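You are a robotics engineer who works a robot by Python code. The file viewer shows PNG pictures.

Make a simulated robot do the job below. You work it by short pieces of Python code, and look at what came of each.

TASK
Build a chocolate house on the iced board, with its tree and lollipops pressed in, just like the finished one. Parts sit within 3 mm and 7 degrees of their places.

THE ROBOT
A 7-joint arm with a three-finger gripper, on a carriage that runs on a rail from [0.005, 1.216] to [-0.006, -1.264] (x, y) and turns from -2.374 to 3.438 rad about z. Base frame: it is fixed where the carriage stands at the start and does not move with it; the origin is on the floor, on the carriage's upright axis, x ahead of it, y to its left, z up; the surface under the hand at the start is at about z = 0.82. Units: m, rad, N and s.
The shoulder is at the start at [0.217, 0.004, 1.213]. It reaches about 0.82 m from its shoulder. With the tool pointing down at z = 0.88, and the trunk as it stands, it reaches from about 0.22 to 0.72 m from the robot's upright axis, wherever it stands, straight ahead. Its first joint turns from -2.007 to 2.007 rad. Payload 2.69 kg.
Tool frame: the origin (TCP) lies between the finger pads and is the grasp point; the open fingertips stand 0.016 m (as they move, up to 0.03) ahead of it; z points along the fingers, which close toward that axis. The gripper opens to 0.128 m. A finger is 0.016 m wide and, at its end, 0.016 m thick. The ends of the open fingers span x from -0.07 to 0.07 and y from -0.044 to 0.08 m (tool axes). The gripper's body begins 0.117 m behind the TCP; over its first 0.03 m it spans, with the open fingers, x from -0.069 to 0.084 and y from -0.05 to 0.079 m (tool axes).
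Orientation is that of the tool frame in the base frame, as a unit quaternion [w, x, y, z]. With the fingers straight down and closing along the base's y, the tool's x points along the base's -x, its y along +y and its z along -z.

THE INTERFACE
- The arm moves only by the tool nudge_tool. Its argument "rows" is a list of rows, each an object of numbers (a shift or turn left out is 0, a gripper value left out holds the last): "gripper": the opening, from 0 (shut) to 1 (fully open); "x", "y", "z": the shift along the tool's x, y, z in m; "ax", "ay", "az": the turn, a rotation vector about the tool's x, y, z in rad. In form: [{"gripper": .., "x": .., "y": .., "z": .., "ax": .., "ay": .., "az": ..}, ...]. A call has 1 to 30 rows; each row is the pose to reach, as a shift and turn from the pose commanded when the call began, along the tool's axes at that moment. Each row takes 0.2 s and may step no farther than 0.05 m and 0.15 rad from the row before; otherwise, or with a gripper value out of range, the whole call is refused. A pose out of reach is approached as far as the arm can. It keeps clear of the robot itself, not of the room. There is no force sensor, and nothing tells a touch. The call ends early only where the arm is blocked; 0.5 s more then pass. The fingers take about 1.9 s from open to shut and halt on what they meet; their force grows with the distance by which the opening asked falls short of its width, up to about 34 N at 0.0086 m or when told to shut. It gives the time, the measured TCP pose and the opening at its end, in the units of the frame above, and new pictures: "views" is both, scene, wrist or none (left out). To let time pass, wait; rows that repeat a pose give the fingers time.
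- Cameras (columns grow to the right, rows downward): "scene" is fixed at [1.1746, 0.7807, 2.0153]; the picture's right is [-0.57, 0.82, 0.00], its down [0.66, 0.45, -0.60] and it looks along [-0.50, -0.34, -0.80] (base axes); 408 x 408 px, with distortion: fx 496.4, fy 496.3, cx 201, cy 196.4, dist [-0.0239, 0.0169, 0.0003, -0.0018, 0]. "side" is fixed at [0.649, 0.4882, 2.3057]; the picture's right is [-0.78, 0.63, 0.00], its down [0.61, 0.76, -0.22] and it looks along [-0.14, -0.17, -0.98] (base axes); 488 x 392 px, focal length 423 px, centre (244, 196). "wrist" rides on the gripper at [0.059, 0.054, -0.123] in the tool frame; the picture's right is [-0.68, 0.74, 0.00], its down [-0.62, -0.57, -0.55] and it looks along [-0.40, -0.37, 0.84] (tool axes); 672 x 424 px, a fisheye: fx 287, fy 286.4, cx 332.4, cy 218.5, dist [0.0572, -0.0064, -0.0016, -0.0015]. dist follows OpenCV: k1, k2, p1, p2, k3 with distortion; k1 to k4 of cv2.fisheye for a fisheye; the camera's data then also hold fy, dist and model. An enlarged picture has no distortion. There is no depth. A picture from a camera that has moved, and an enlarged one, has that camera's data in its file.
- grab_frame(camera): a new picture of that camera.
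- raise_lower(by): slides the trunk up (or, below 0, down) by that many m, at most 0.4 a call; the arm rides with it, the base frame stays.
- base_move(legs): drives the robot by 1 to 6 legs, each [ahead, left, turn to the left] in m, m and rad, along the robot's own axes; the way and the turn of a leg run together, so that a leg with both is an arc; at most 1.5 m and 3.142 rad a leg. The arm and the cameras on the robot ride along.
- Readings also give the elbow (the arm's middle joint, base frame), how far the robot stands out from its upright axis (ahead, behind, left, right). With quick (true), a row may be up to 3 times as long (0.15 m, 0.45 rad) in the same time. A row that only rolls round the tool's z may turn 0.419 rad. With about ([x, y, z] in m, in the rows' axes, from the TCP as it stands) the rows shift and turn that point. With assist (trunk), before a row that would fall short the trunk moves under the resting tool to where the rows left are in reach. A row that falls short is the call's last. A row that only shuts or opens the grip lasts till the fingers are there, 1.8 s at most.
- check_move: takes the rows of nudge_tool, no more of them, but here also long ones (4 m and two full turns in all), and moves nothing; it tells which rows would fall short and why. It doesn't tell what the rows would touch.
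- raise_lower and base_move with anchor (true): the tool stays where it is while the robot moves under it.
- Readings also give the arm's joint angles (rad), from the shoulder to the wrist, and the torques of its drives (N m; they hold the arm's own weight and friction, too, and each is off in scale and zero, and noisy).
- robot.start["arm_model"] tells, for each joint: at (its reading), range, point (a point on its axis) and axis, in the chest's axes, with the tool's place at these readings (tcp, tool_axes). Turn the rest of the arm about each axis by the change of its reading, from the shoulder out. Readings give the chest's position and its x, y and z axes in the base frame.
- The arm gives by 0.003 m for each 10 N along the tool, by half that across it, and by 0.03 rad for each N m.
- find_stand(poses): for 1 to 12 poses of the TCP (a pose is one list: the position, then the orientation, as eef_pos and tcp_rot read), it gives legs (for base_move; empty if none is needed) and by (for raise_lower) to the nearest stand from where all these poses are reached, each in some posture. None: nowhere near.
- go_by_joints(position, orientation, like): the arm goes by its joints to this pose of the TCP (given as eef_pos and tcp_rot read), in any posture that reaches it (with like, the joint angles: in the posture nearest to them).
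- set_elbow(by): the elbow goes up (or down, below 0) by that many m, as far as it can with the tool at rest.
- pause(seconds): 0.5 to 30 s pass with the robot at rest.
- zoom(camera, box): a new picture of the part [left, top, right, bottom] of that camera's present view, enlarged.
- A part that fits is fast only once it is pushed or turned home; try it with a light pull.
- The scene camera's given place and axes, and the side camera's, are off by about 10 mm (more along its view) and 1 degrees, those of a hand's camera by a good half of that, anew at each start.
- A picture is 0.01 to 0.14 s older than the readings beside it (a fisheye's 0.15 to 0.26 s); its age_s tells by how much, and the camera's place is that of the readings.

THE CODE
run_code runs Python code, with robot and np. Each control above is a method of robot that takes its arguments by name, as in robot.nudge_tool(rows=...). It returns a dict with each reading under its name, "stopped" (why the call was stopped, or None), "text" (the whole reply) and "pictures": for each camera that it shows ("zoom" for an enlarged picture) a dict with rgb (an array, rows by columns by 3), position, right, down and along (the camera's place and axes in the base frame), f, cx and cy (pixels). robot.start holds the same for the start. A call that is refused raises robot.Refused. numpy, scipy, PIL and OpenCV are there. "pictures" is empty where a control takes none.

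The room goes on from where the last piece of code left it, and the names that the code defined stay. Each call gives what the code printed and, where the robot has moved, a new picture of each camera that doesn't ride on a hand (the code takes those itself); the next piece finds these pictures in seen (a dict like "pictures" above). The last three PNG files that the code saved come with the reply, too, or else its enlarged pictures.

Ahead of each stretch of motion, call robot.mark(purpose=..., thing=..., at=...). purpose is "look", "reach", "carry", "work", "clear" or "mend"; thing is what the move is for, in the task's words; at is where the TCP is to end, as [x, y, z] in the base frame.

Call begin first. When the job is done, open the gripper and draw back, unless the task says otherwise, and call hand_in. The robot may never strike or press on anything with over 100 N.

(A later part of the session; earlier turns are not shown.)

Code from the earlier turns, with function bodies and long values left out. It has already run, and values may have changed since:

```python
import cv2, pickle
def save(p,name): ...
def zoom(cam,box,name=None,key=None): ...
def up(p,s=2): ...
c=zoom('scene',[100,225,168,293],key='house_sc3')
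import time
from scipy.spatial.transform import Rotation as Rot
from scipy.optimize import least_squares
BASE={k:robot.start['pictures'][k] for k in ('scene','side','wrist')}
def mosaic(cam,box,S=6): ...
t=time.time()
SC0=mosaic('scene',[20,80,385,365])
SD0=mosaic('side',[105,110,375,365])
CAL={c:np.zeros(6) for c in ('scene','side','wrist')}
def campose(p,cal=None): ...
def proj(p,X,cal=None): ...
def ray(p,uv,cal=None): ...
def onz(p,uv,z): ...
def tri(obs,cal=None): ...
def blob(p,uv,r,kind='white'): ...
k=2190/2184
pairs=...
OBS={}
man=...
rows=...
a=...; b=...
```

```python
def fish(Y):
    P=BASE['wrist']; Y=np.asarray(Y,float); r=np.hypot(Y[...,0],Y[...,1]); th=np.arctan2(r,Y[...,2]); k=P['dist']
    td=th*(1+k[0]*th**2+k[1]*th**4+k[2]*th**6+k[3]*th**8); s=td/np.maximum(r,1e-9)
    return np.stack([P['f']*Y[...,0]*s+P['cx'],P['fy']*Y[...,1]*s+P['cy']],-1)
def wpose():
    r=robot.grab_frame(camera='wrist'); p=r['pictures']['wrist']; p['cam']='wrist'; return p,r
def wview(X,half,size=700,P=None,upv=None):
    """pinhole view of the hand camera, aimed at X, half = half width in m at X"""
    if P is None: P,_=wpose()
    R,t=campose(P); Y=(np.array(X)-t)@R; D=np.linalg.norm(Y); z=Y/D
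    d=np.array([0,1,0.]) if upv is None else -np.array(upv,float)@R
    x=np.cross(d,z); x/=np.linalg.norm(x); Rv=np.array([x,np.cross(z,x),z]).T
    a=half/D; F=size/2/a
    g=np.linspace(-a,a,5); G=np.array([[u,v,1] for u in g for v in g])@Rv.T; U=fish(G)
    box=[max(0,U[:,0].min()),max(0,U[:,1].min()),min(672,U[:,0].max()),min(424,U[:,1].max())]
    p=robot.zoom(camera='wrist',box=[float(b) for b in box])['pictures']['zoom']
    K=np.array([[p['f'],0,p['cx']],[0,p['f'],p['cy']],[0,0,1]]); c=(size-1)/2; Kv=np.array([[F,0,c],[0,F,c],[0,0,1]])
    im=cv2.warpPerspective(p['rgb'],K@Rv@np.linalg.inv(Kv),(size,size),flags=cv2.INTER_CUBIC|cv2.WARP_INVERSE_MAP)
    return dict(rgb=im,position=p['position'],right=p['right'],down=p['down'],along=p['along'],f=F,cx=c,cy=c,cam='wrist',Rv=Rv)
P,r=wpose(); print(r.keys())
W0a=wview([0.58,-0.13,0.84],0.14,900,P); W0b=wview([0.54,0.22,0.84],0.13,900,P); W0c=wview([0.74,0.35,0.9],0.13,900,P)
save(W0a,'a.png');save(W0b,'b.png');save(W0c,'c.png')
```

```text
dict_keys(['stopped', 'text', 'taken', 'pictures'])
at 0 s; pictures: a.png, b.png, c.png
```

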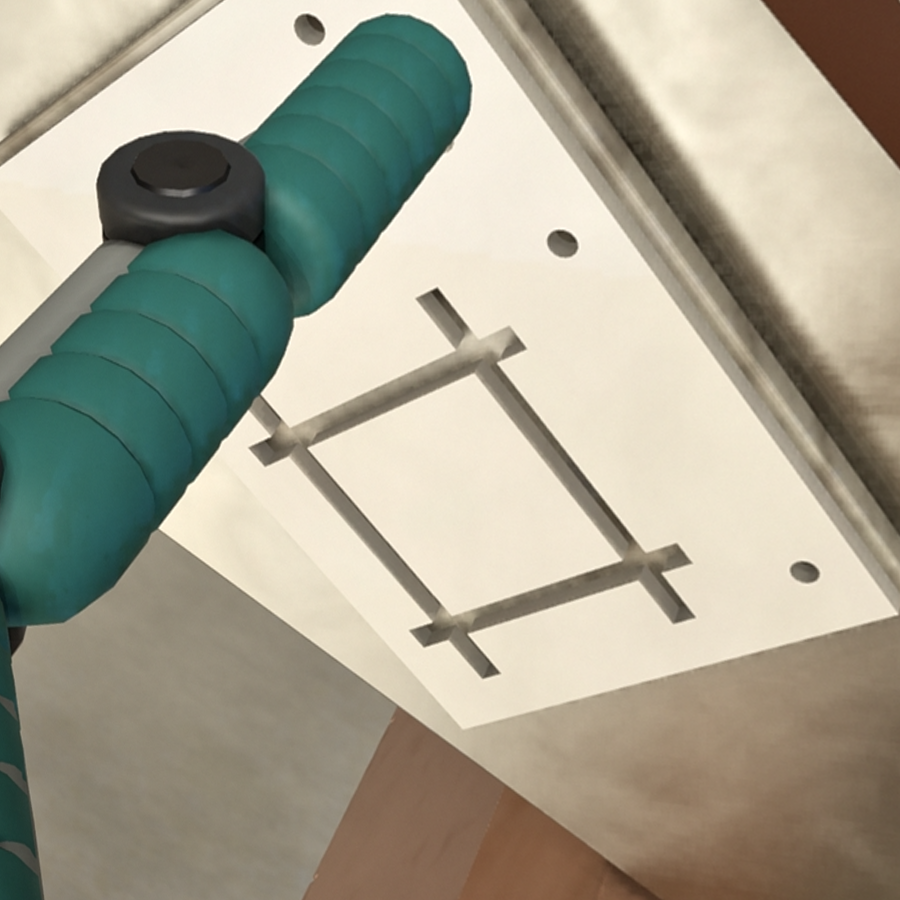

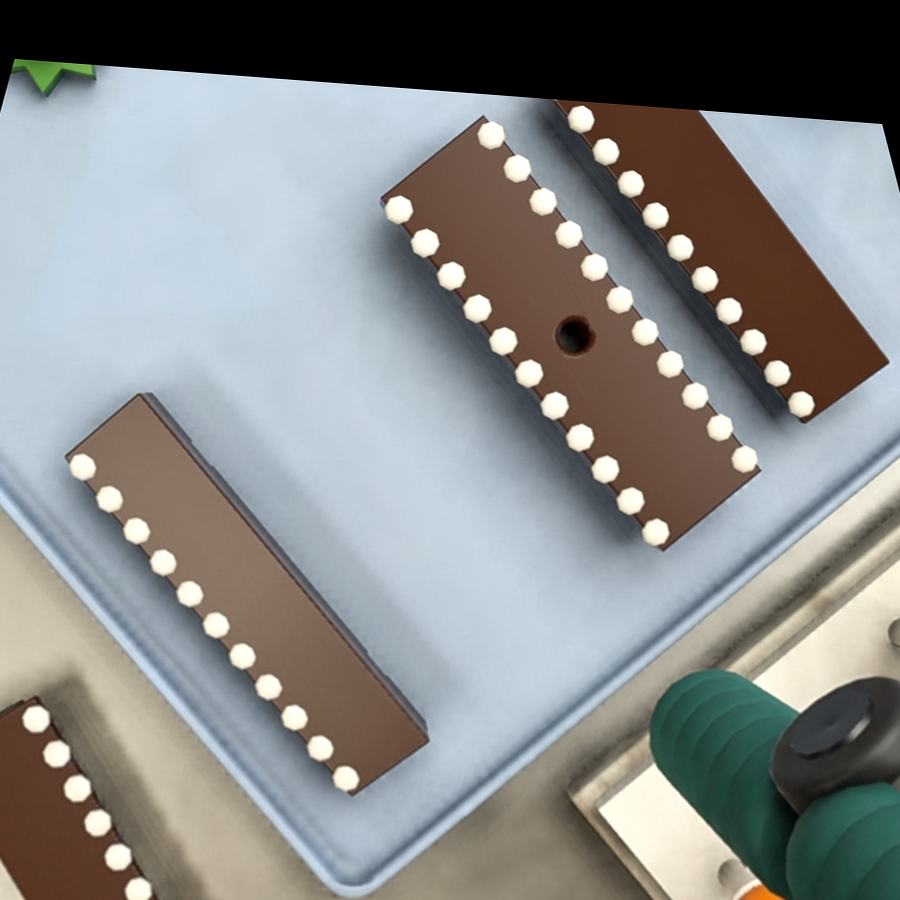

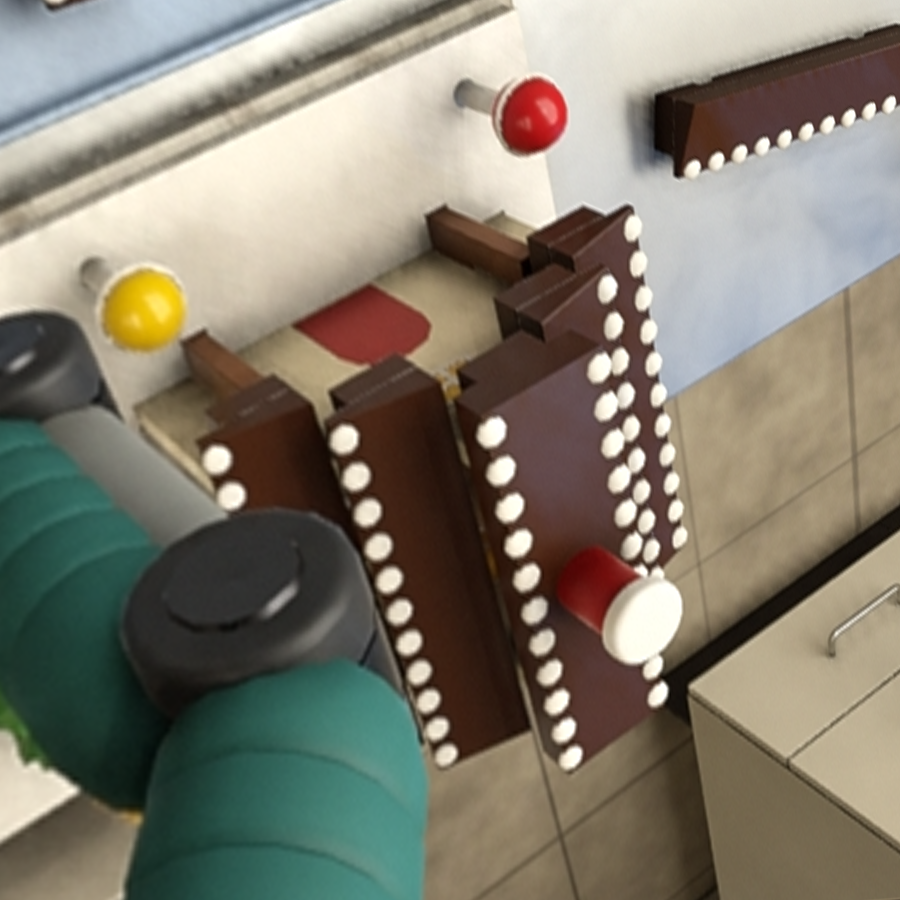

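```python
def addobs(n,p,uv,r=None,kind='white'):
    uv=np.array(uv,float)
    if r:
        u=blob(p,uv,r,kind)
        if u is not None and np.linalg.norm(u-uv)<r/3: uv=u
        else: print('raw',n,u,uv)
    OBS.setdefault(n,[]).append((p,uv))
for n,uv in dict(pA_10=(82,466),pA_0=(345,778),pRa_10=(398,209),pRa_0=(655,532),pRb_10=(491,134),pRb_0=(744,459)).items(): addobs(n,W0b,uv,20)
addobs('pB_0',W0b,(801,404)); addobs('ridgehole',W0b,(574,336))
for n,uv in dict(m1_10=(216,459),m2_10=(344,438),m2_0=(446,755),m3_10=(491,432),m3_0=(570,757),m4_10=(599,367),m4_0=(658,693),m5_10=(607,289),m6_10=(633,226),m6_0=(679,537),pD_0=(692,169)).items(): addobs(n,W0c,uv)
for n,uv in dict(bora=(309.5,29.5),byel=(563,243),bred=(804.5,571.5),bc1=(463,728),bc2=(898,614)).items(): addobs(n,W0a,uv)
addobs('byel',SC0,np.array((469,567))*k,16,'dark'); addobs('bora',SC0,np.array((585,462))*k,16,'dark')
LEVEL=[['h1','h2','h3','h4','h6','ho1','ho2','ho3','ho4'],['bred','byel','bora','bc1','bc2','mc1','mc2','mc3','mc4'],['s1','s2','s3','s4'],['pA_0','pA_10','pB_0','pB_10'],['pRa_0','pRa_10','pRb_0','pRb_10'],['pD_0','pD_10'],['m1_0','m1_10','m6_0','m6_10'],['m2_0','m2_10','m5_0','m5_10'],['m3_0','m3_10','m4_0','m4_10']]
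EXTRA=[]  # extra residual functions (cal,pts)
PTS={}
def ba(verbose=True):
    global CAL
    names=[n for n in OBS if len(OBS[n])>=2]
    def unpack(x):
        cal={c:x[6*i:6*i+6] for i,c in enumerate(('scene','side','wrist'))}
        return cal
    def res(x,det=False):
        cal=unpack(x); out=[]; pts={}; D={}
        cache={}
        for n in names:
            A=np.zeros((3,3));b=np.zeros(3);rs=[]
            for p,uv in OBS[n]:
                if id(p) not in cache: cache[id(p)]=campose(p,cal)
                R,t=cache[id(p)]; d=R@np.array([(uv[0]-p['cx'])/p['f'],(uv[1]-p['cy'])/p['f'],1]); d/=np.linalg.norm(d)
                M=np.eye(3)-np.outer(d,d); A+=M;b+=M@t; rs.append((t,M))
            X=np.linalg.solve(A,b); pts[n]=X; e=[M@(X-t)/0.0004 for t,M in rs]; out+=e; D[n]=max(np.linalg.norm(q) for q in e)*0.4
        for L in LEVEL:
            z=np.array([pts[n][2] for n in L if n in pts]); out.append((z-z.mean())/0.001)
        for c,(sr,st) in dict(scene=(0.012,0.008),side=(0.012,0.008),wrist=(0.007,0.004)).items():
            out.append(cal[c][:3]/sr); out.append(cal[c][3:]/np.array([st,st,st*1.5]))
        for f in EXTRA: out.append(f(cal,pts))
        return (pts,D) if det else np.concatenate(out)
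    x0=np.concatenate([CAL[c] for c in ('scene','side','wrist')])
    s=least_squares(res,x0,loss='soft_l1',x_scale=0.01)
    CAL=unpack(s.x); pts,D=res(s.x,True); PTS.update(pts)
    if verbose:
        print(CAL); print('sd',np.sqrt(np.diag(np.linalg.inv(s.jac.T@s.jac)))); print('worst',sorted([(round(v,2),n) for n,v in D.items()])[::-1][:8])
    return D
D=ba()
for n in D: print(n,PTS[n],round(D[n],2))
```

```text
raw pRb_10 [492.2377 123.5256] [491. 134.]
raw pRb_0 [756.3432 461.4594] [744. 459.]
{'scene': array([-0.0028, -0.0061,  0.0067, -0.0096, -0.0009, -0.0054]), 'side': array([-0.0018,  0.0021, -0.0032, -0.0019, -0.0071,  0.0187]), 'wrist': array([-0.0104,  0.004 , -0.0024,  0.0019, -0.0018, -0.0035])}
sd [0.0027 0.0038 0.0049 0.0062 0.0052 0.0123 0.0031 0.0033 0.0057 0.0051 0.0052 0.0121 0.003  0.0039 0.005  0.0043 0.0041 0.0062]
worst [(np.float64(0.98), 'bc2'), (np.float64(0.84), 'mc1'), (np.float64(0.59), 'bred'), (np.float64(0.42), 's4'), (np.float64(0.4), 'mc2'), (np.float64(0.35), 'pA_10'), (np.float64(0.35), 'pA_0'), (np.float64(0.35), 'm3_10')]
h1 [0.4606 0.4586 0.8364] 0.16
h2 [0.4609 0.5104 0.8363] 0.09
h3 [0.4612 0.5623 0.8362] 0.14
h4 [0.4617 0.6141 0.8365] 0.1
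h6 [0.4622 0.7179 0.8363] 0.16
ridgehole [0.5394 0.2708 0.8417] 0.04
bred [ 0.6886 -0.0832  0.8391] 0.59
bc1 [ 0.6643 -0.2445  0.8377] 0.35
bc2 [ 0.7174 -0.0726  0.8384] 0.98
mc1 [0.8333 0.1861 0.8365] 0.84
mc2 [0.6518 0.1848 0.8335] 0.4
mc3 [0.6543 0.4475 0.8384] 0.33
mc4 [0.835  0.4473 0.8408] 0.22
ho1 [0.4464 0.4395 0.836 ] 0.25
ho2 [0.4755 0.439  0.8383] 0.16
ho3 [0.4477 0.7381 0.8346] 0.01
ho4 [0.4769 0.7368 0.8372] 0.31
s1 [0.3734 0.2104 0.8346] 0.1
s2 [0.3983 0.3193 0.833 ] 0.02
s3 [0.3745 0.5617 0.833 ] 0.22
s4 [0.3645 0.7132 0.8341] 0.42
chim [0.5254 0.4023 0.8565] 0.11
mchim [0.7619 0.3566 0.9802] 0.15
pA_0 [0.5986 0.1362 0.8338] 0.35
pA_10 [0.4786 0.1369 0.8335] 0.35
pRa_0 [0.5992 0.2532 0.8426] 0.08
pRa_10 [0.4794 0.254  0.8423] 0.3
pRb_0 [0.5994 0.2873 0.8424] 0.1
pRb_10 [0.4796 0.2883 0.842 ] 0.16
pB_0 [0.5996 0.3128 0.8348] 0.11
pB_10 [0.4797 0.3137 0.8343] 0.18
pD_0 [0.7443 0.5164 0.8308] 0.26
pD_10 [0.7653 0.6343 0.8298] 0.18
m1_0 [0.8212 0.2864 0.9071] 0.01
m1_10 [0.7016 0.287  0.9068] 0.35
m2_0 [0.8216 0.3133 0.9266] 0.16
m2_10 [0.7019 0.314  0.9265] 0.12
m3_0 [0.8217 0.3393 0.9542] 0.2
m3_10 [0.7022 0.3398 0.9546] 0.35
m4_0 [0.8219 0.3736 0.9544] 0.12
m4_10 [0.7024 0.3743 0.9545] 0.25
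m5_0 [0.8221 0.3997 0.9266] 0.01
m5_10 [0.7025 0.4003 0.9271] 0.23
m6_0 [0.8226 0.4268 0.9065] 0.18
m6_10 [0.7025 0.4277 0.9068] 0.21
bora [ 0.4764 -0.0412  0.8397] 0.05
byel [ 0.5652 -0.044   0.8397] 0.31
at 0 s; pictures: none, as the robot has not moved
```

```python
for n in ('mc1','mc2','mc3','mc4','bc2','bc1','ho1','ho2','ho3','ho4'): 
    if n not in('bc1',): OBS.pop(n)
LEVEL[0]=['h1','h2','h3','h4','h6']; LEVEL[1]=['bred','byel','bora']
D=ba()
def ortho(p,O,ex,ey,xr,yr,res=0.0002,grid=0.01):
    xs=np.arange(xr[0],xr[1],res); ys=np.arange(yr[1],yr[0],-res)
    X=np.array(O)+xs[None,:,None]*np.array(ex)+ys[:,None,None]*np.array(ey)
    U=proj(p,X).astype(np.float32); im=cv2.remap(p['rgb'],U[...,0],U[...,1],cv2.INTER_CUBIC)
    if grid:
        im=im.copy()
        for g in np.arange(np.ceil(xr[0]/grid)*grid,xr[1],grid):
            c=int(round((g-xr[0])/res)); cv2.line(im,(c,0),(c,8),(255,0,0),1); cv2.putText(im,'%d'%round(g*1000),(c-10,20),0,0.35,(255,0,0),1)
            for h in np.arange(np.ceil(yr[0]/grid)*grid,yr[1],grid): cv2.circle(im,(c,int(round((yr[1]-h)/res))),1,(255,0,0),-1)
        for h in np.arange(np.ceil(yr[0]/grid)*grid,yr[1],grid):
            c=int(round((yr[1]-h)/res)); cv2.putText(im,'%d'%round(h*1000),(0,c+4),0,0.35,(255,0,0),1)
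    return im
for n in ('bred','byel','bora','h1','pA_0','pD_0'): print(n,PTS[n])
zb=PTS['byel'][2]
eu=PTS['bred']-PTS['byel']; eu[2]=0; eu/=np.linalg.norm(eu); ev=np.array([-eu[1],eu[0],0]); print(np.degrees(np.arctan2(eu[1],eu[0])))
O=(PTS['bred']+PTS['byel'])/2-0.08*ev; O[2]=zb
save(ortho(SC0,O,eu,ev,(-0.18,0.1),(-0.09,0.11)),'a.png'); save(ortho(SD0,O,eu,ev,(-0.1,0.1),(-0.09,0.11)),'b.png')
```

```text
{'scene': array([-0.0002, -0.0063,  0.0065, -0.01  ,  0.0023, -0.0087]), 'side': array([ 0.0002,  0.001 , -0.0028, -0.0006, -0.0055,  0.0139]), 'wrist': array([-0.0123,  0.0033, -0.0029,  0.0008, -0.0015, -0.0039])}
sd [0.0028 0.0039 0.005  0.0062 0.0054 0.0131 0.0033 0.0034 0.0058 0.0051 0.0051 0.0128 0.0031 0.004  0.0051 0.0038 0.004  0.0064]
worst [(np.float64(0.57), 'bc1'), (np.float64(0.5), 's4'), (np.float64(0.33), 'pRa_10'), (np.float64(0.33), 'pA_10'), (np.float64(0.31), 'm3_10'), (np.float64(0.29), 'm1_10'), (np.float64(0.27), 'pA_0'), (np.float64(0.24), 'bred')]
bred [ 0.6888 -0.0857  0.8388]
byel [ 0.5649 -0.0462  0.8394]
bora [ 0.4758 -0.0434  0.8395]
h1 [0.4601 0.458  0.8357]
pA_0 [0.5984 0.1345 0.8331]
pD_0 [0.7447 0.516  0.8295]
-17.692181419591904
at 0 s; pictures: a.png, b.png
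```

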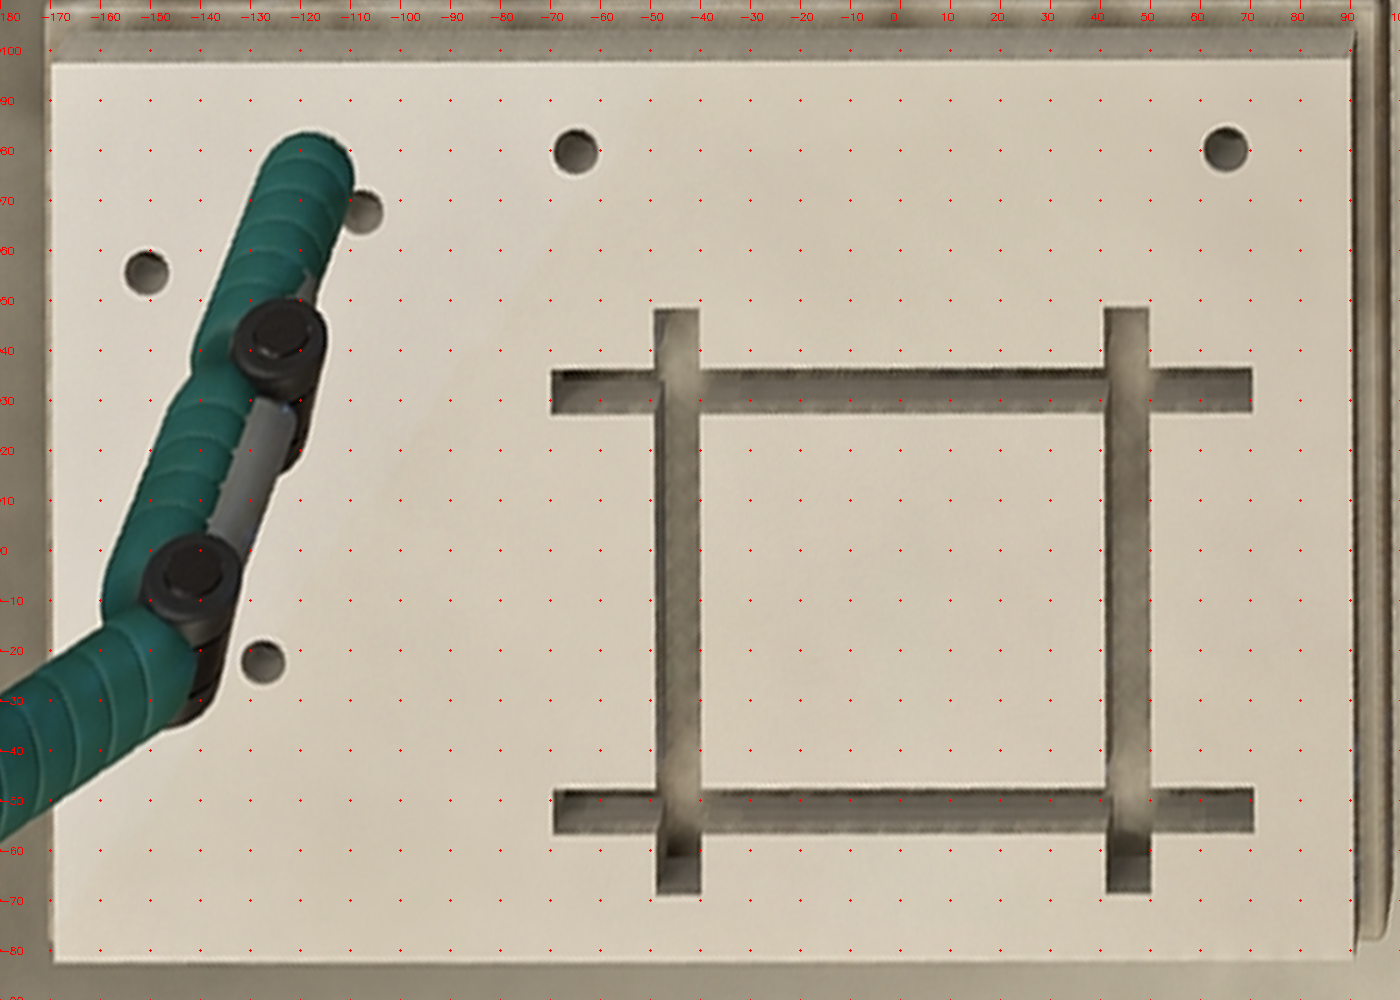

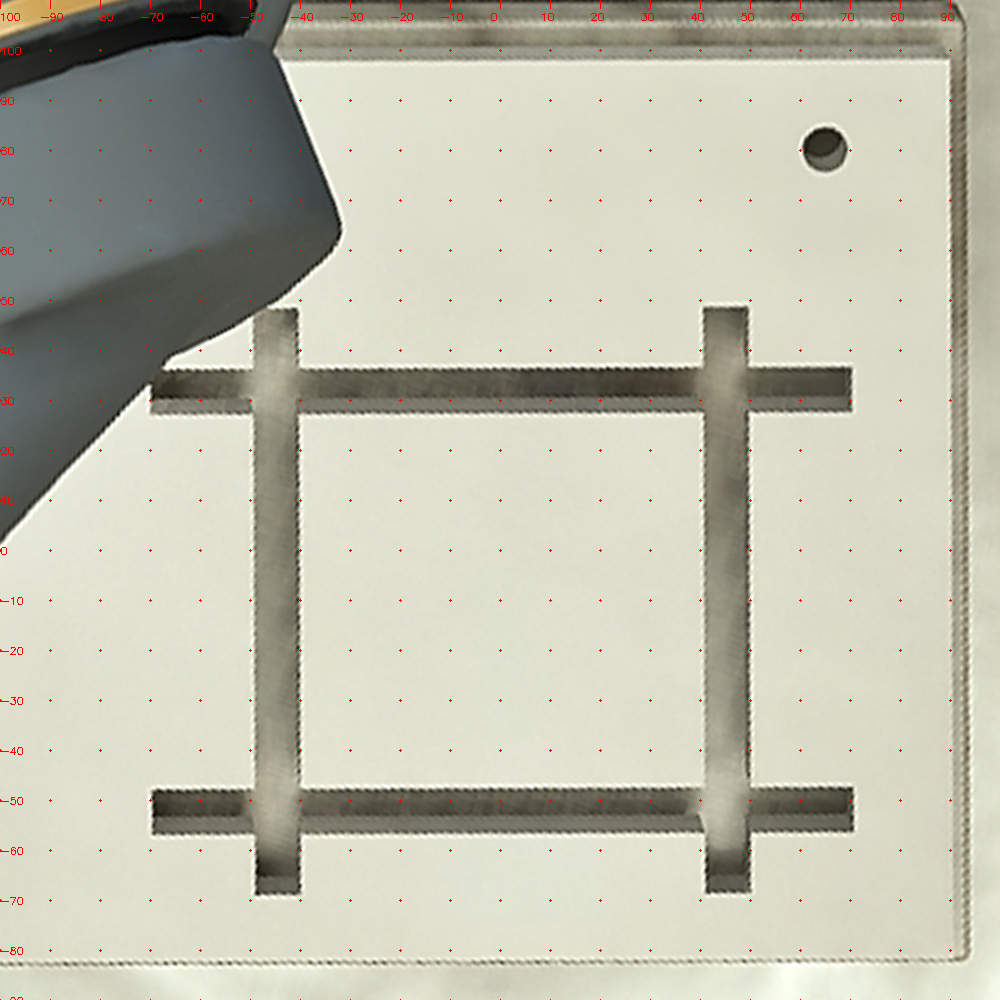

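```python
def crop(p,c,r,s=4,marks=None):
    rx,ry=(r,r) if np.isscalar(r) else r
    x0,y0=int(c[0]-rx),int(c[1]-ry); M=np.array([[s,0,-s*x0],[0,s,-s*y0]],float)
    im=cv2.warpAffine(p['rgb'],M,(2*rx*s,2*ry*s),flags=cv2.INTER_CUBIC)
    st=20 if s<6 else 10
    for g in range((x0//st+1)*st,x0+2*rx,st):
        cv2.putText(im,str(g),((g-x0)*s-12,12),0,0.35,(255,0,0),1)
        for h in range((y0//st+1)*st,y0+2*ry,st): cv2.circle(im,((g-x0)*s,(h-y0)*s),1,(255,0,0),-1)
    for h in range((y0//st+1)*st,y0+2*ry,st): cv2.putText(im,str(h),(0,(h-y0)*s+4),0,0.35,(255,0,0),1)
    if marks is not None:
        for m in marks: cv2.drawMarker(im,(int(round((m[0]-x0)*s)),int(round((m[1]-y0)*s))),(0,255,255),cv2.MARKER_CROSS,8,1)
    return im
save(crop(SC0,(1390,1100),(180,170),3),'a.png'); save(crop(SD0,(965,1045),(135,145),4),'b.png')
```

```text
at 0 s; pictures: a.png, b.png
```

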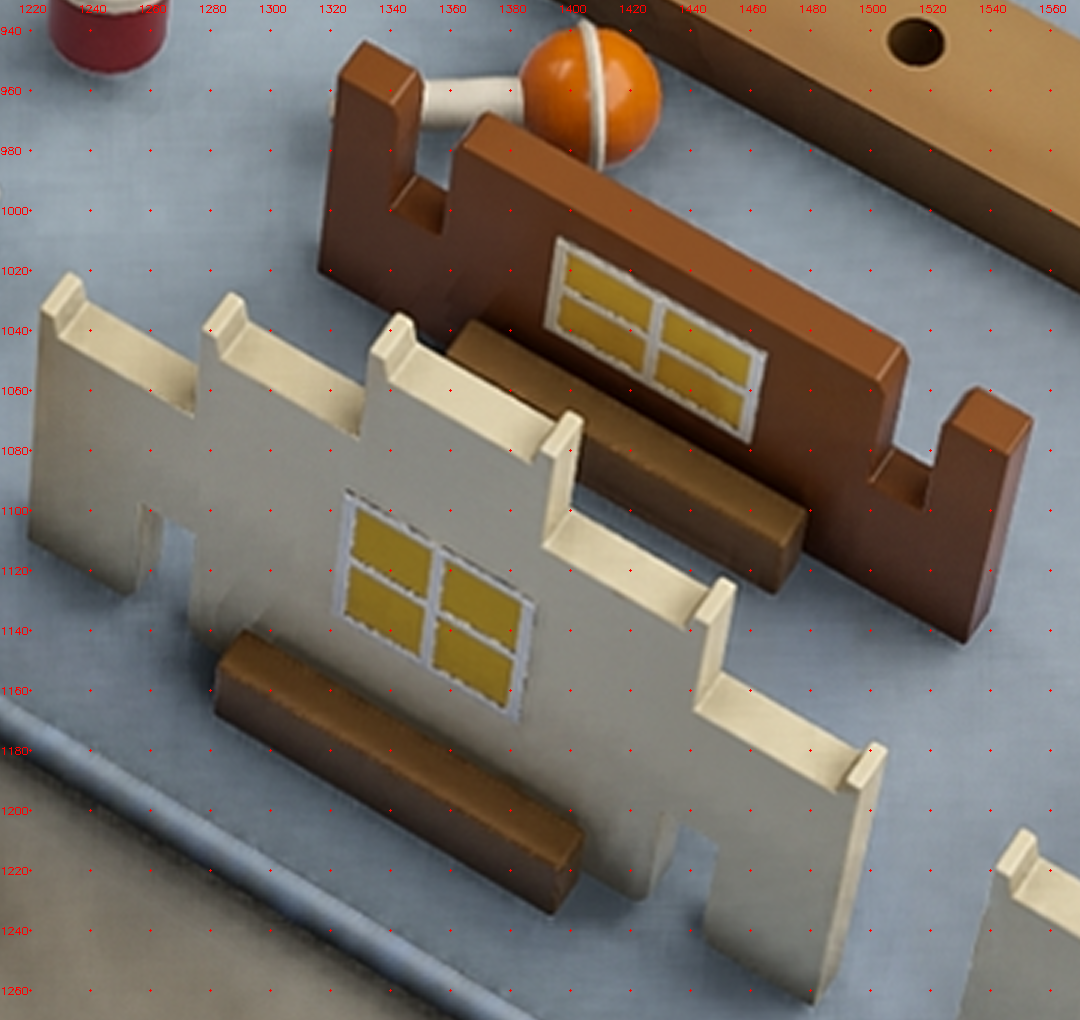

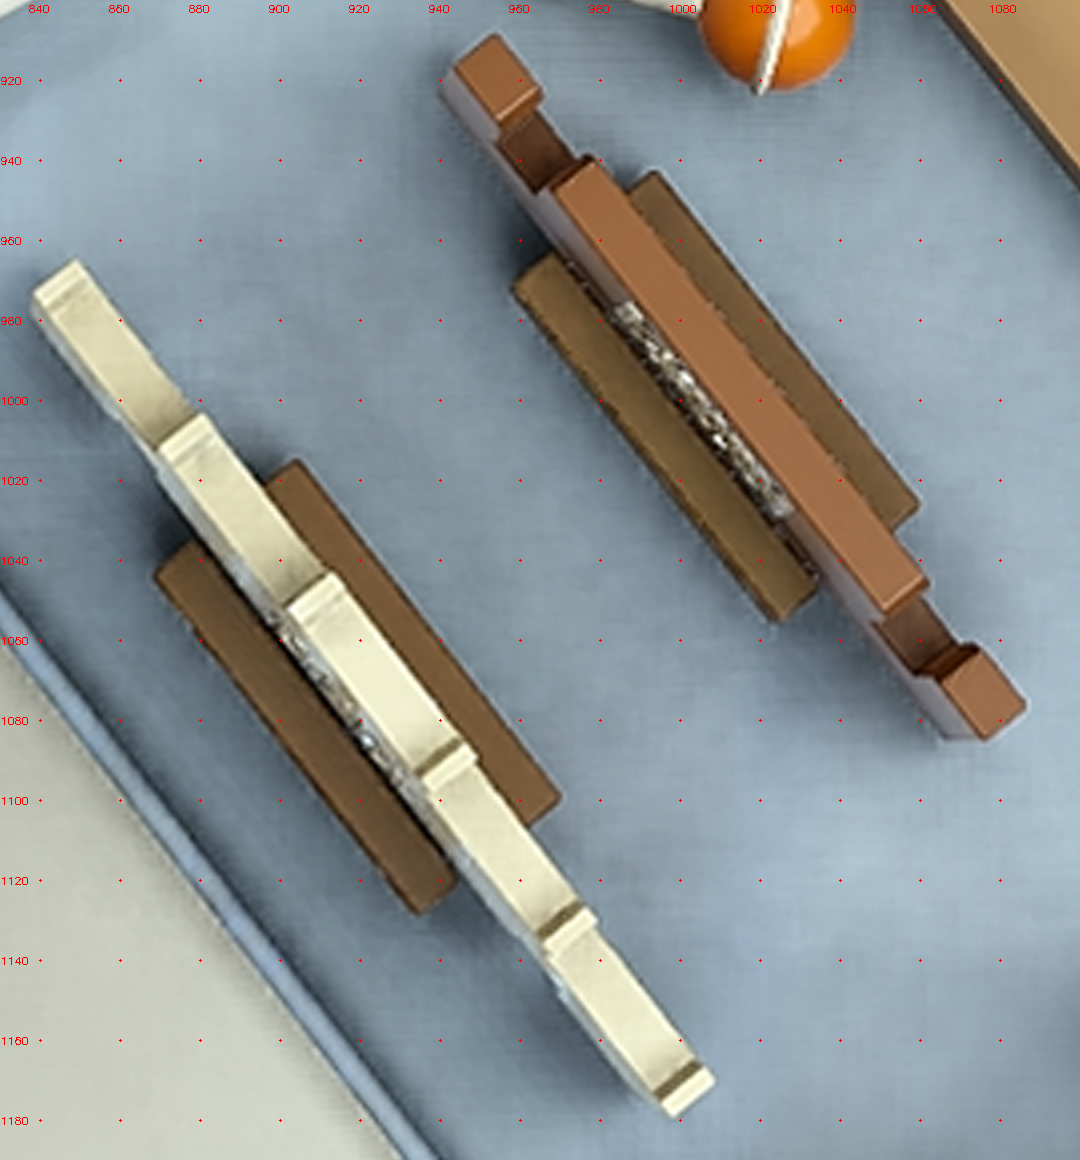

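```python
def T2(a,b,A=None,B=None): return tri([(A or SC0,a),(B or SD0,b)])
c={'w1a':((1322.7,955.3),(943.3,917)),'w1b':((1331.7,943.5),(953.7,908.3)),'w1c':((1546.3,1081),(1076.5,1084.5)),'w1d':((1554.3,1069),(1086.7,1076.3)),
'g1a':((1223.5,1033),(838,973.3)),'g1b':((1233.3,1020.5),(848.7,965)),'g1c':((1497,1193),(997.7,1179)),'g1d':((1505.7,1180),(1008.7,1170.3))}
Q={}
for n,(a,b) in c.items(): Q[n],e=T2(a,b); print(n,Q[n],round(e*1e3,2))
def face(p,a,c_,hw,zr):
    ex=c_-a; ex[2]=0; ex/=np.linalg.norm(ex); O=(a+c_)/2; O[2]=0.8
    return ortho(p,O,ex,[0,0,1],(-hw,hw),zr,0.00015)
save(np.vstack([face(SC0,Q['w1a'],Q['w1c'],0.078,(0.01,0.08)),face(SC0,Q['g1a'],Q['g1c'],0.078,(0.01,0.115))]),'a.png')
```

```text
w1a [0.5389 0.45   0.8756] 0.14
w1b [0.5314 0.45   0.8757] 0.25
w1c [0.5392 0.5652 0.8756] 0.07
w1d [0.5321 0.5653 0.8759] 0.03
g1a [0.6038 0.4381 0.8866] 0.21
g1b [0.5965 0.4383 0.8873] 0.3
g1c [0.6046 0.5764 0.8866] 0.17
g1d [0.5972 0.5765 0.8866] 0.08
at 0 s; pictures: a.png
```

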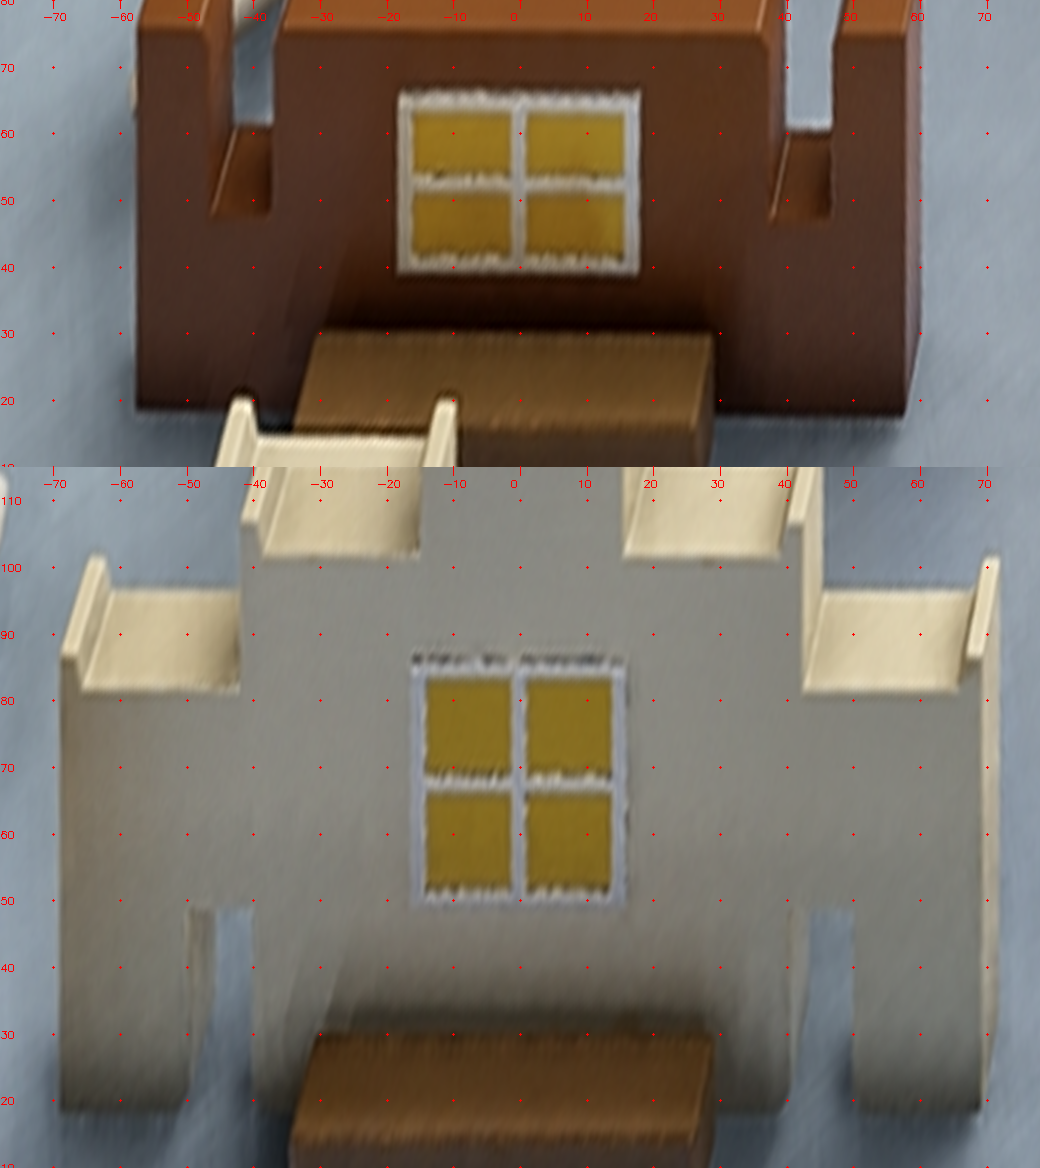

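```python
save(crop(SC0,(1040,855),(165,155),3),'a.png'); save(crop(SD0,(772,710),(145,140),3),'b.png')
```

```text
at 0 s; pictures: a.png, b.png
```

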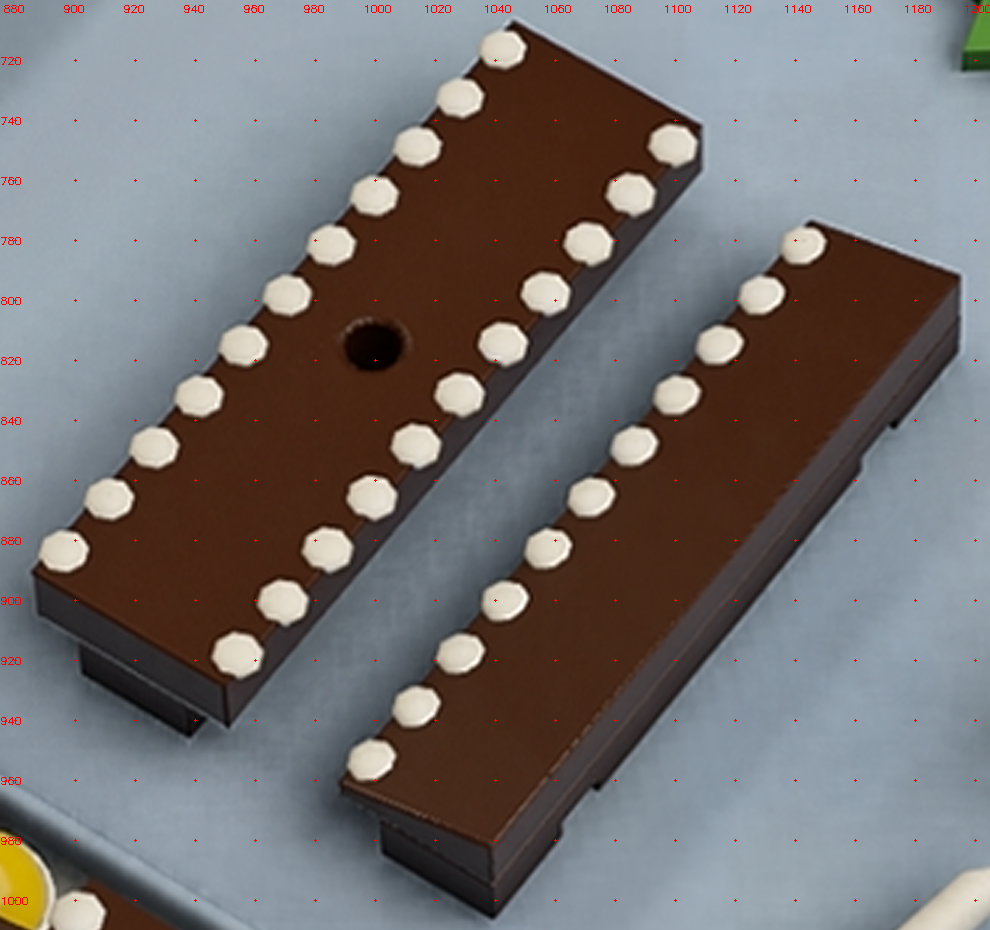

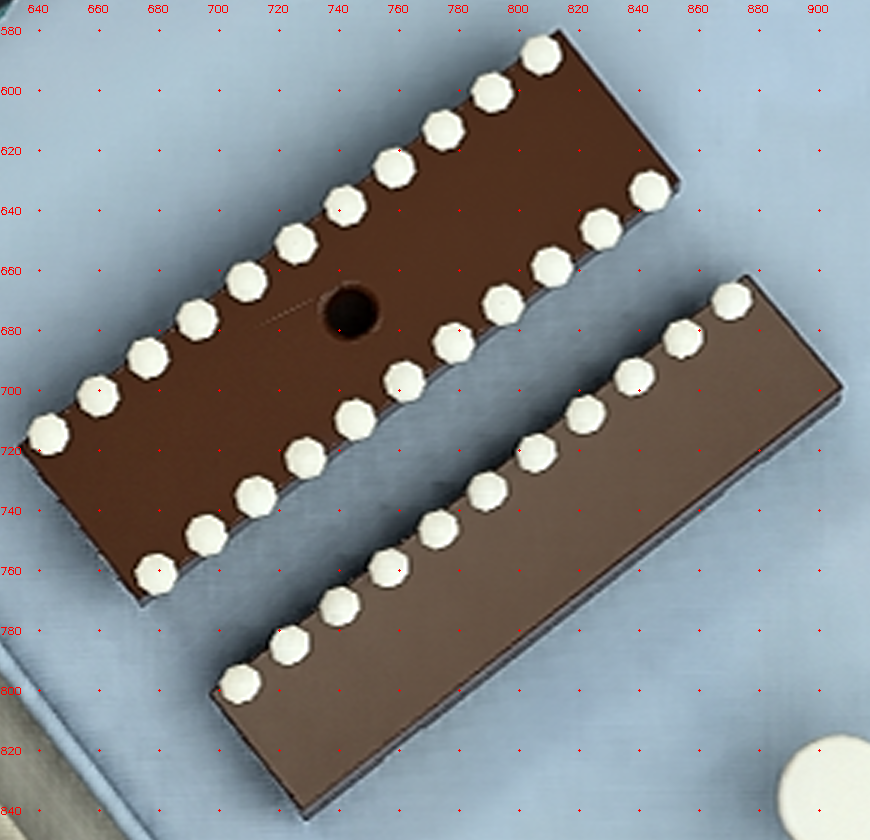

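```python
c={'B1':((988.5,960.5),(697.3,800.5)),'B2':((1039,980.5),(728.5,838.5)),'B3':((1195,791.5),(907.5,698.3)),'B4':((1145,773.3),(876,661.3)),
'R1':((886,890),(633.3,718)),'R2':((950.5,928),(673.5,770)),'R3':((1108.7,742),(853.5,630)),'R4':((1045.7,706.3),(813.7,579.3))}
for n,(a,b) in c.items(): Q[n],e=T2(a,b); print(n,Q[n],round(e*1e3,2))
def gain(im,g=2.2): return (255*(im/255.)**(1/g)).astype(np.uint8)
i1=face(SC0,Q['B1'],Q['B2'],0.035,(0.01,0.05)); i2=face(SC0,Q['R1'],Q['R2'],0.035,(0.01,0.05)); i3=face(SC0,Q['B2'],Q['B3'],0.07,(0.01,0.05))
top=np.hstack([i1,i2]); w=min(top.shape[1],i3.shape[1])
save(gain(np.vstack([top[:,:w],i3[:,:w]])),'a.png')
save(gain(np.hstack([crop(SC0,(600,700),(135,135),2),crop(SC0,(1325,1510),(150,135),2)]),1.6),'b.png')
```

```text
B1 [0.6046 0.3093 0.832 ] 0.11
B2 [0.6042 0.3384 0.8401] 0.0
B3 [0.4736 0.3393 0.8396] 0.11
B4 [0.4734 0.3101 0.8317] 0.05
R1 [0.6045 0.25   0.8414] 0.1
R2 [0.6048 0.2881 0.842 ] 0.02
R3 [0.4733 0.2887 0.8412] 0.07
R4 [0.4728 0.2508 0.8416] 0.18
at 0 s; pictures: a.png, b.png
```

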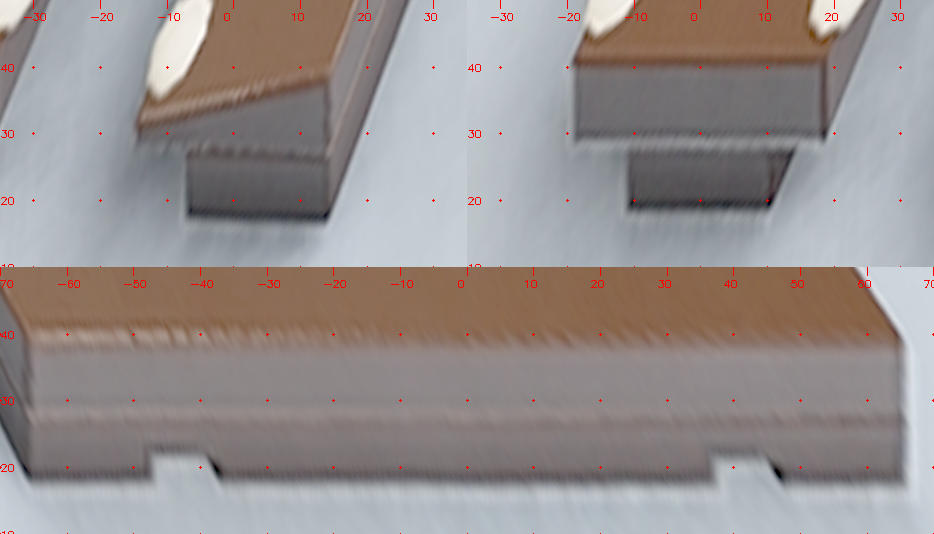

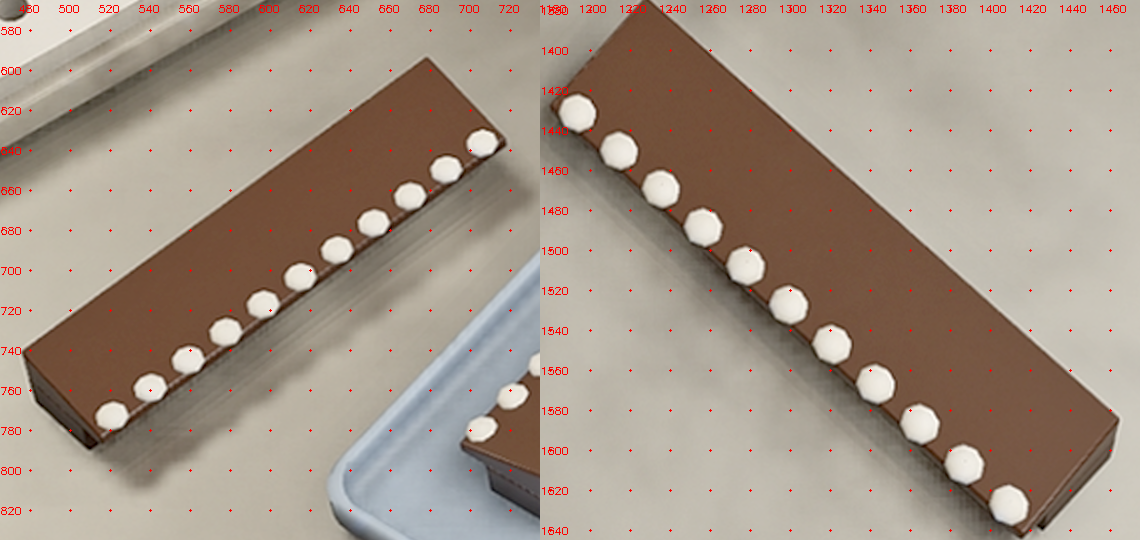

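```python
def tile(ims,n):
    h=max(i.shape[0] for i in ims); w=max(i.shape[1] for i in ims); out=np.zeros((h*((len(ims)+n-1)//n),w*n,3),np.uint8)
    for j,i in enumerate(ims): out[(j//n)*h:(j//n)*h+i.shape[0],(j%n)*w:(j%n)*w+i.shape[1]]=i
    return out
sc=[(1328,780),(1166,1030),(1375,962),(1926,1276)]; sd=[(1024,710),(820,905),(1000,898),(1322,1298)]
save(tile([crop(SC0,c,56,3) for c in sc]+[crop(SD0,c,56,3) for c in sd],4),'a.png')
sc=[(1248,922),(1830,1080),(1832,1372),(1242,690)]; sd=[(907,836),(1302,1140),(1207,1360),(986,594)]
save(tile([crop(SC0,c,56,3) for c in sc]+[crop(SD0,c,56,3) for c in sd],4),'b.png')
```

```text
at 0 s; pictures: a.png, b.png
```

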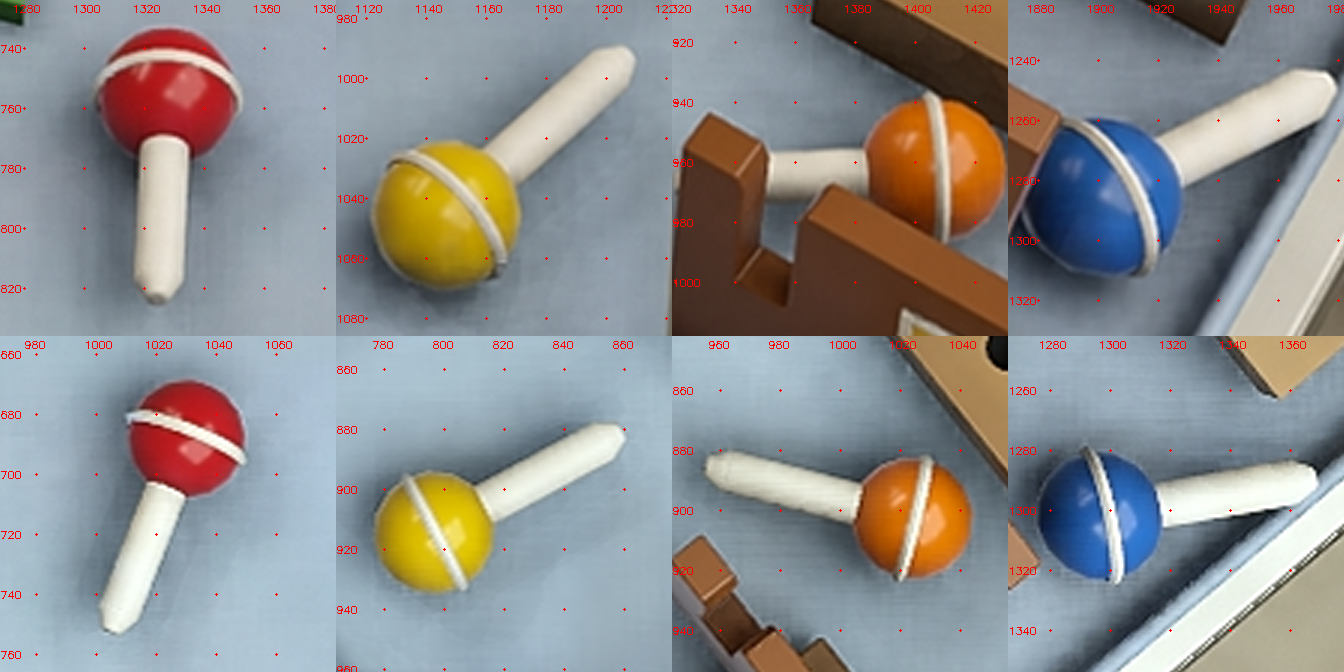

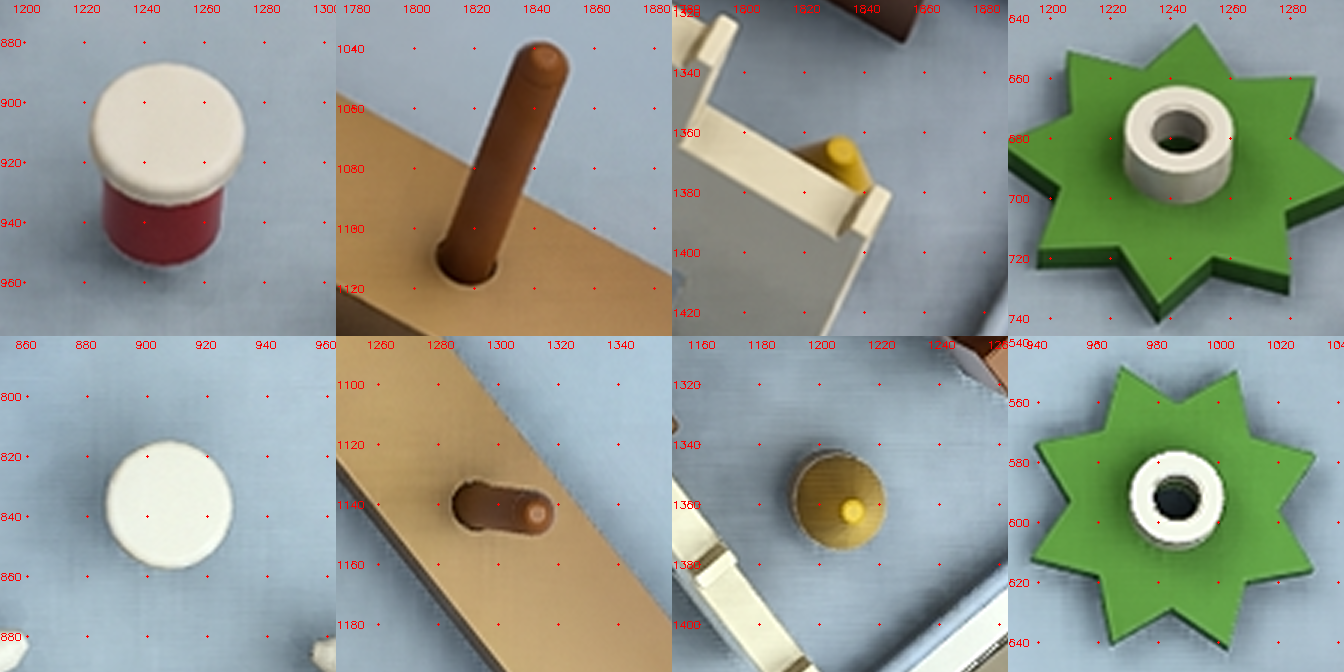

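```python
c={'Lr':((1328.3,755),(1030,688)),'Lrt':((1324.3,822.5),(1005.5,751.5)),'Ly':((1146.3,1045.5),(796.7,914.3)),'Lyt':((1206.5,991.5),(859.5,882)),
'Lo':((1406.3,962),(1023.7,902.3)),'Lb':((1902,1285.5),(1296.5,1302.3)),'Lbt':((1977,1247),(1368.5,1290.5)),
'trt':((1843.3,1044),(1312.5,1143)),'trb':((1817.3,1109.5),(1292.5,1140.5)),'topt':((1832.3,1366.3),(1211,1362)),'s2':((1242.7,677.3),(986,591.3)),'chim':((1247.5,908),(907.3,836))}
for n,(a,b) in c.items(): Q[n],e=T2(a,b); print(n,Q[n],round(e*1e3,2))
for n in 'ryb': d=Q['L%st'%n]-Q['L'+n]; print(n,np.linalg.norm(d),np.degrees(np.arctan2(d[1],d[0])),np.degrees(np.arcsin(d[2]/np.linalg.norm(d))))
print('mm/px side',np.dot(Q['Lr']-campose(SD0)[1],SD0['along'])/SD0['f']*1e3)
save(tile([crop(SC0,(618,1105),90,4),crop(SD0,(372,872),60,6)],2),'a.png')
```

```text
Lr [0.413  0.3782 0.8306] 0.26
Lrt [0.4476 0.3977 0.8293] 0.02
Ly [0.6001 0.3955 0.8298] 0.02
Lyt [0.5608 0.4034 0.8313] 0.32
Lo [0.4943 0.4712 0.8299] 0.26
Lb [0.5158 0.7342 0.8297] 0.23
Lbt [0.4808 0.7537 0.8306] 0.14
trt [0.4613 0.6664 0.8943] 0.1
trb [0.4616 0.666  0.8365] 0.07
topt [0.5738 0.7264 0.8428] 0.14
s2 [0.3972 0.3181 0.8325] 0.12
chim [0.5248 0.4016 0.8551] 0.03
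r 0.03974024252352937 29.323601447290912 -1.8435417426640786
y 0.04002851217067347 168.66413385225601 2.1303051449739736
b 0.0401031018579883 150.7596942047069 1.274754375548783
mm/px side 0.5813706168866395
at 0 s; pictures: a.png
```

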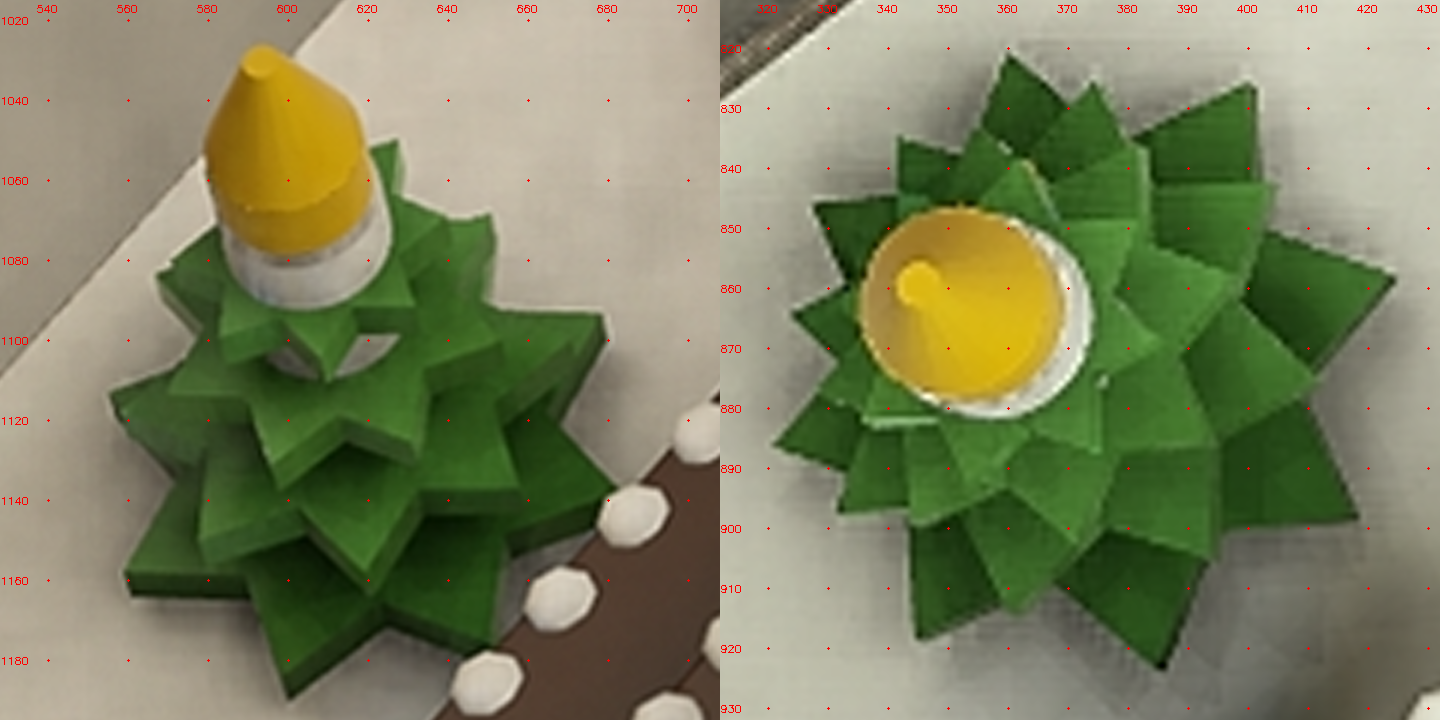

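```python
def R_of(q): return Rot.from_quat([q[1],q[2],q[3],q[0]]).as_matrix()
def q_of(R): q=Rot.from_matrix(R).as_quat(); return [float(q[3]),float(q[0]),float(q[1]),float(q[2])]
p0=np.array(robot.start['eef_pos']); R0=R_of(robot.start['tcp_rot'])
Wf=wview(p0+R0@np.array([0,0.072,-0.02]),0.055,600,P); Wg=wview(p0+R0@np.array([-0.0624,-0.036,-0.02]),0.055,600,P)
tips=[p0+R0@np.array([0.072*np.cos(a),0.072*np.sin(a),z]) for a in np.radians([90,210,330]) for z in (0.016,0.008,0,-0.02,-0.04)]
save(tile([crop(Wf,(300,300),300,1,proj(Wf,tips)),crop(Wg,(300,300),300,1,proj(Wg,tips)),crop(SC0,(835,450),100,3,proj(SC0,tips)),crop(SC0,(535,440),100,3,proj(SC0,tips))],2),'a.png')
c={'Mo':((683.5,944),(452,749)),'Mb':((774,971),(516,795.5)),'Mr':((1105.5,1144),(720.5,1030.5)),'Mtop':((592.5,1030.3),(345,859.5))}
for n,(a,b) in c.items(): Q[n],e=T2(a,b); print(n,Q[n],round(e*1e3,2))
```

```text
Mo [0.6956 0.2057 0.8737] 0.08
Mb [0.6834 0.2485 0.8729] 0.16
Mr [0.6729 0.4219 0.8741] 0.47
Mtop [0.7739 0.2279 0.9275] 0.11
at 0 s; pictures: a.png
```

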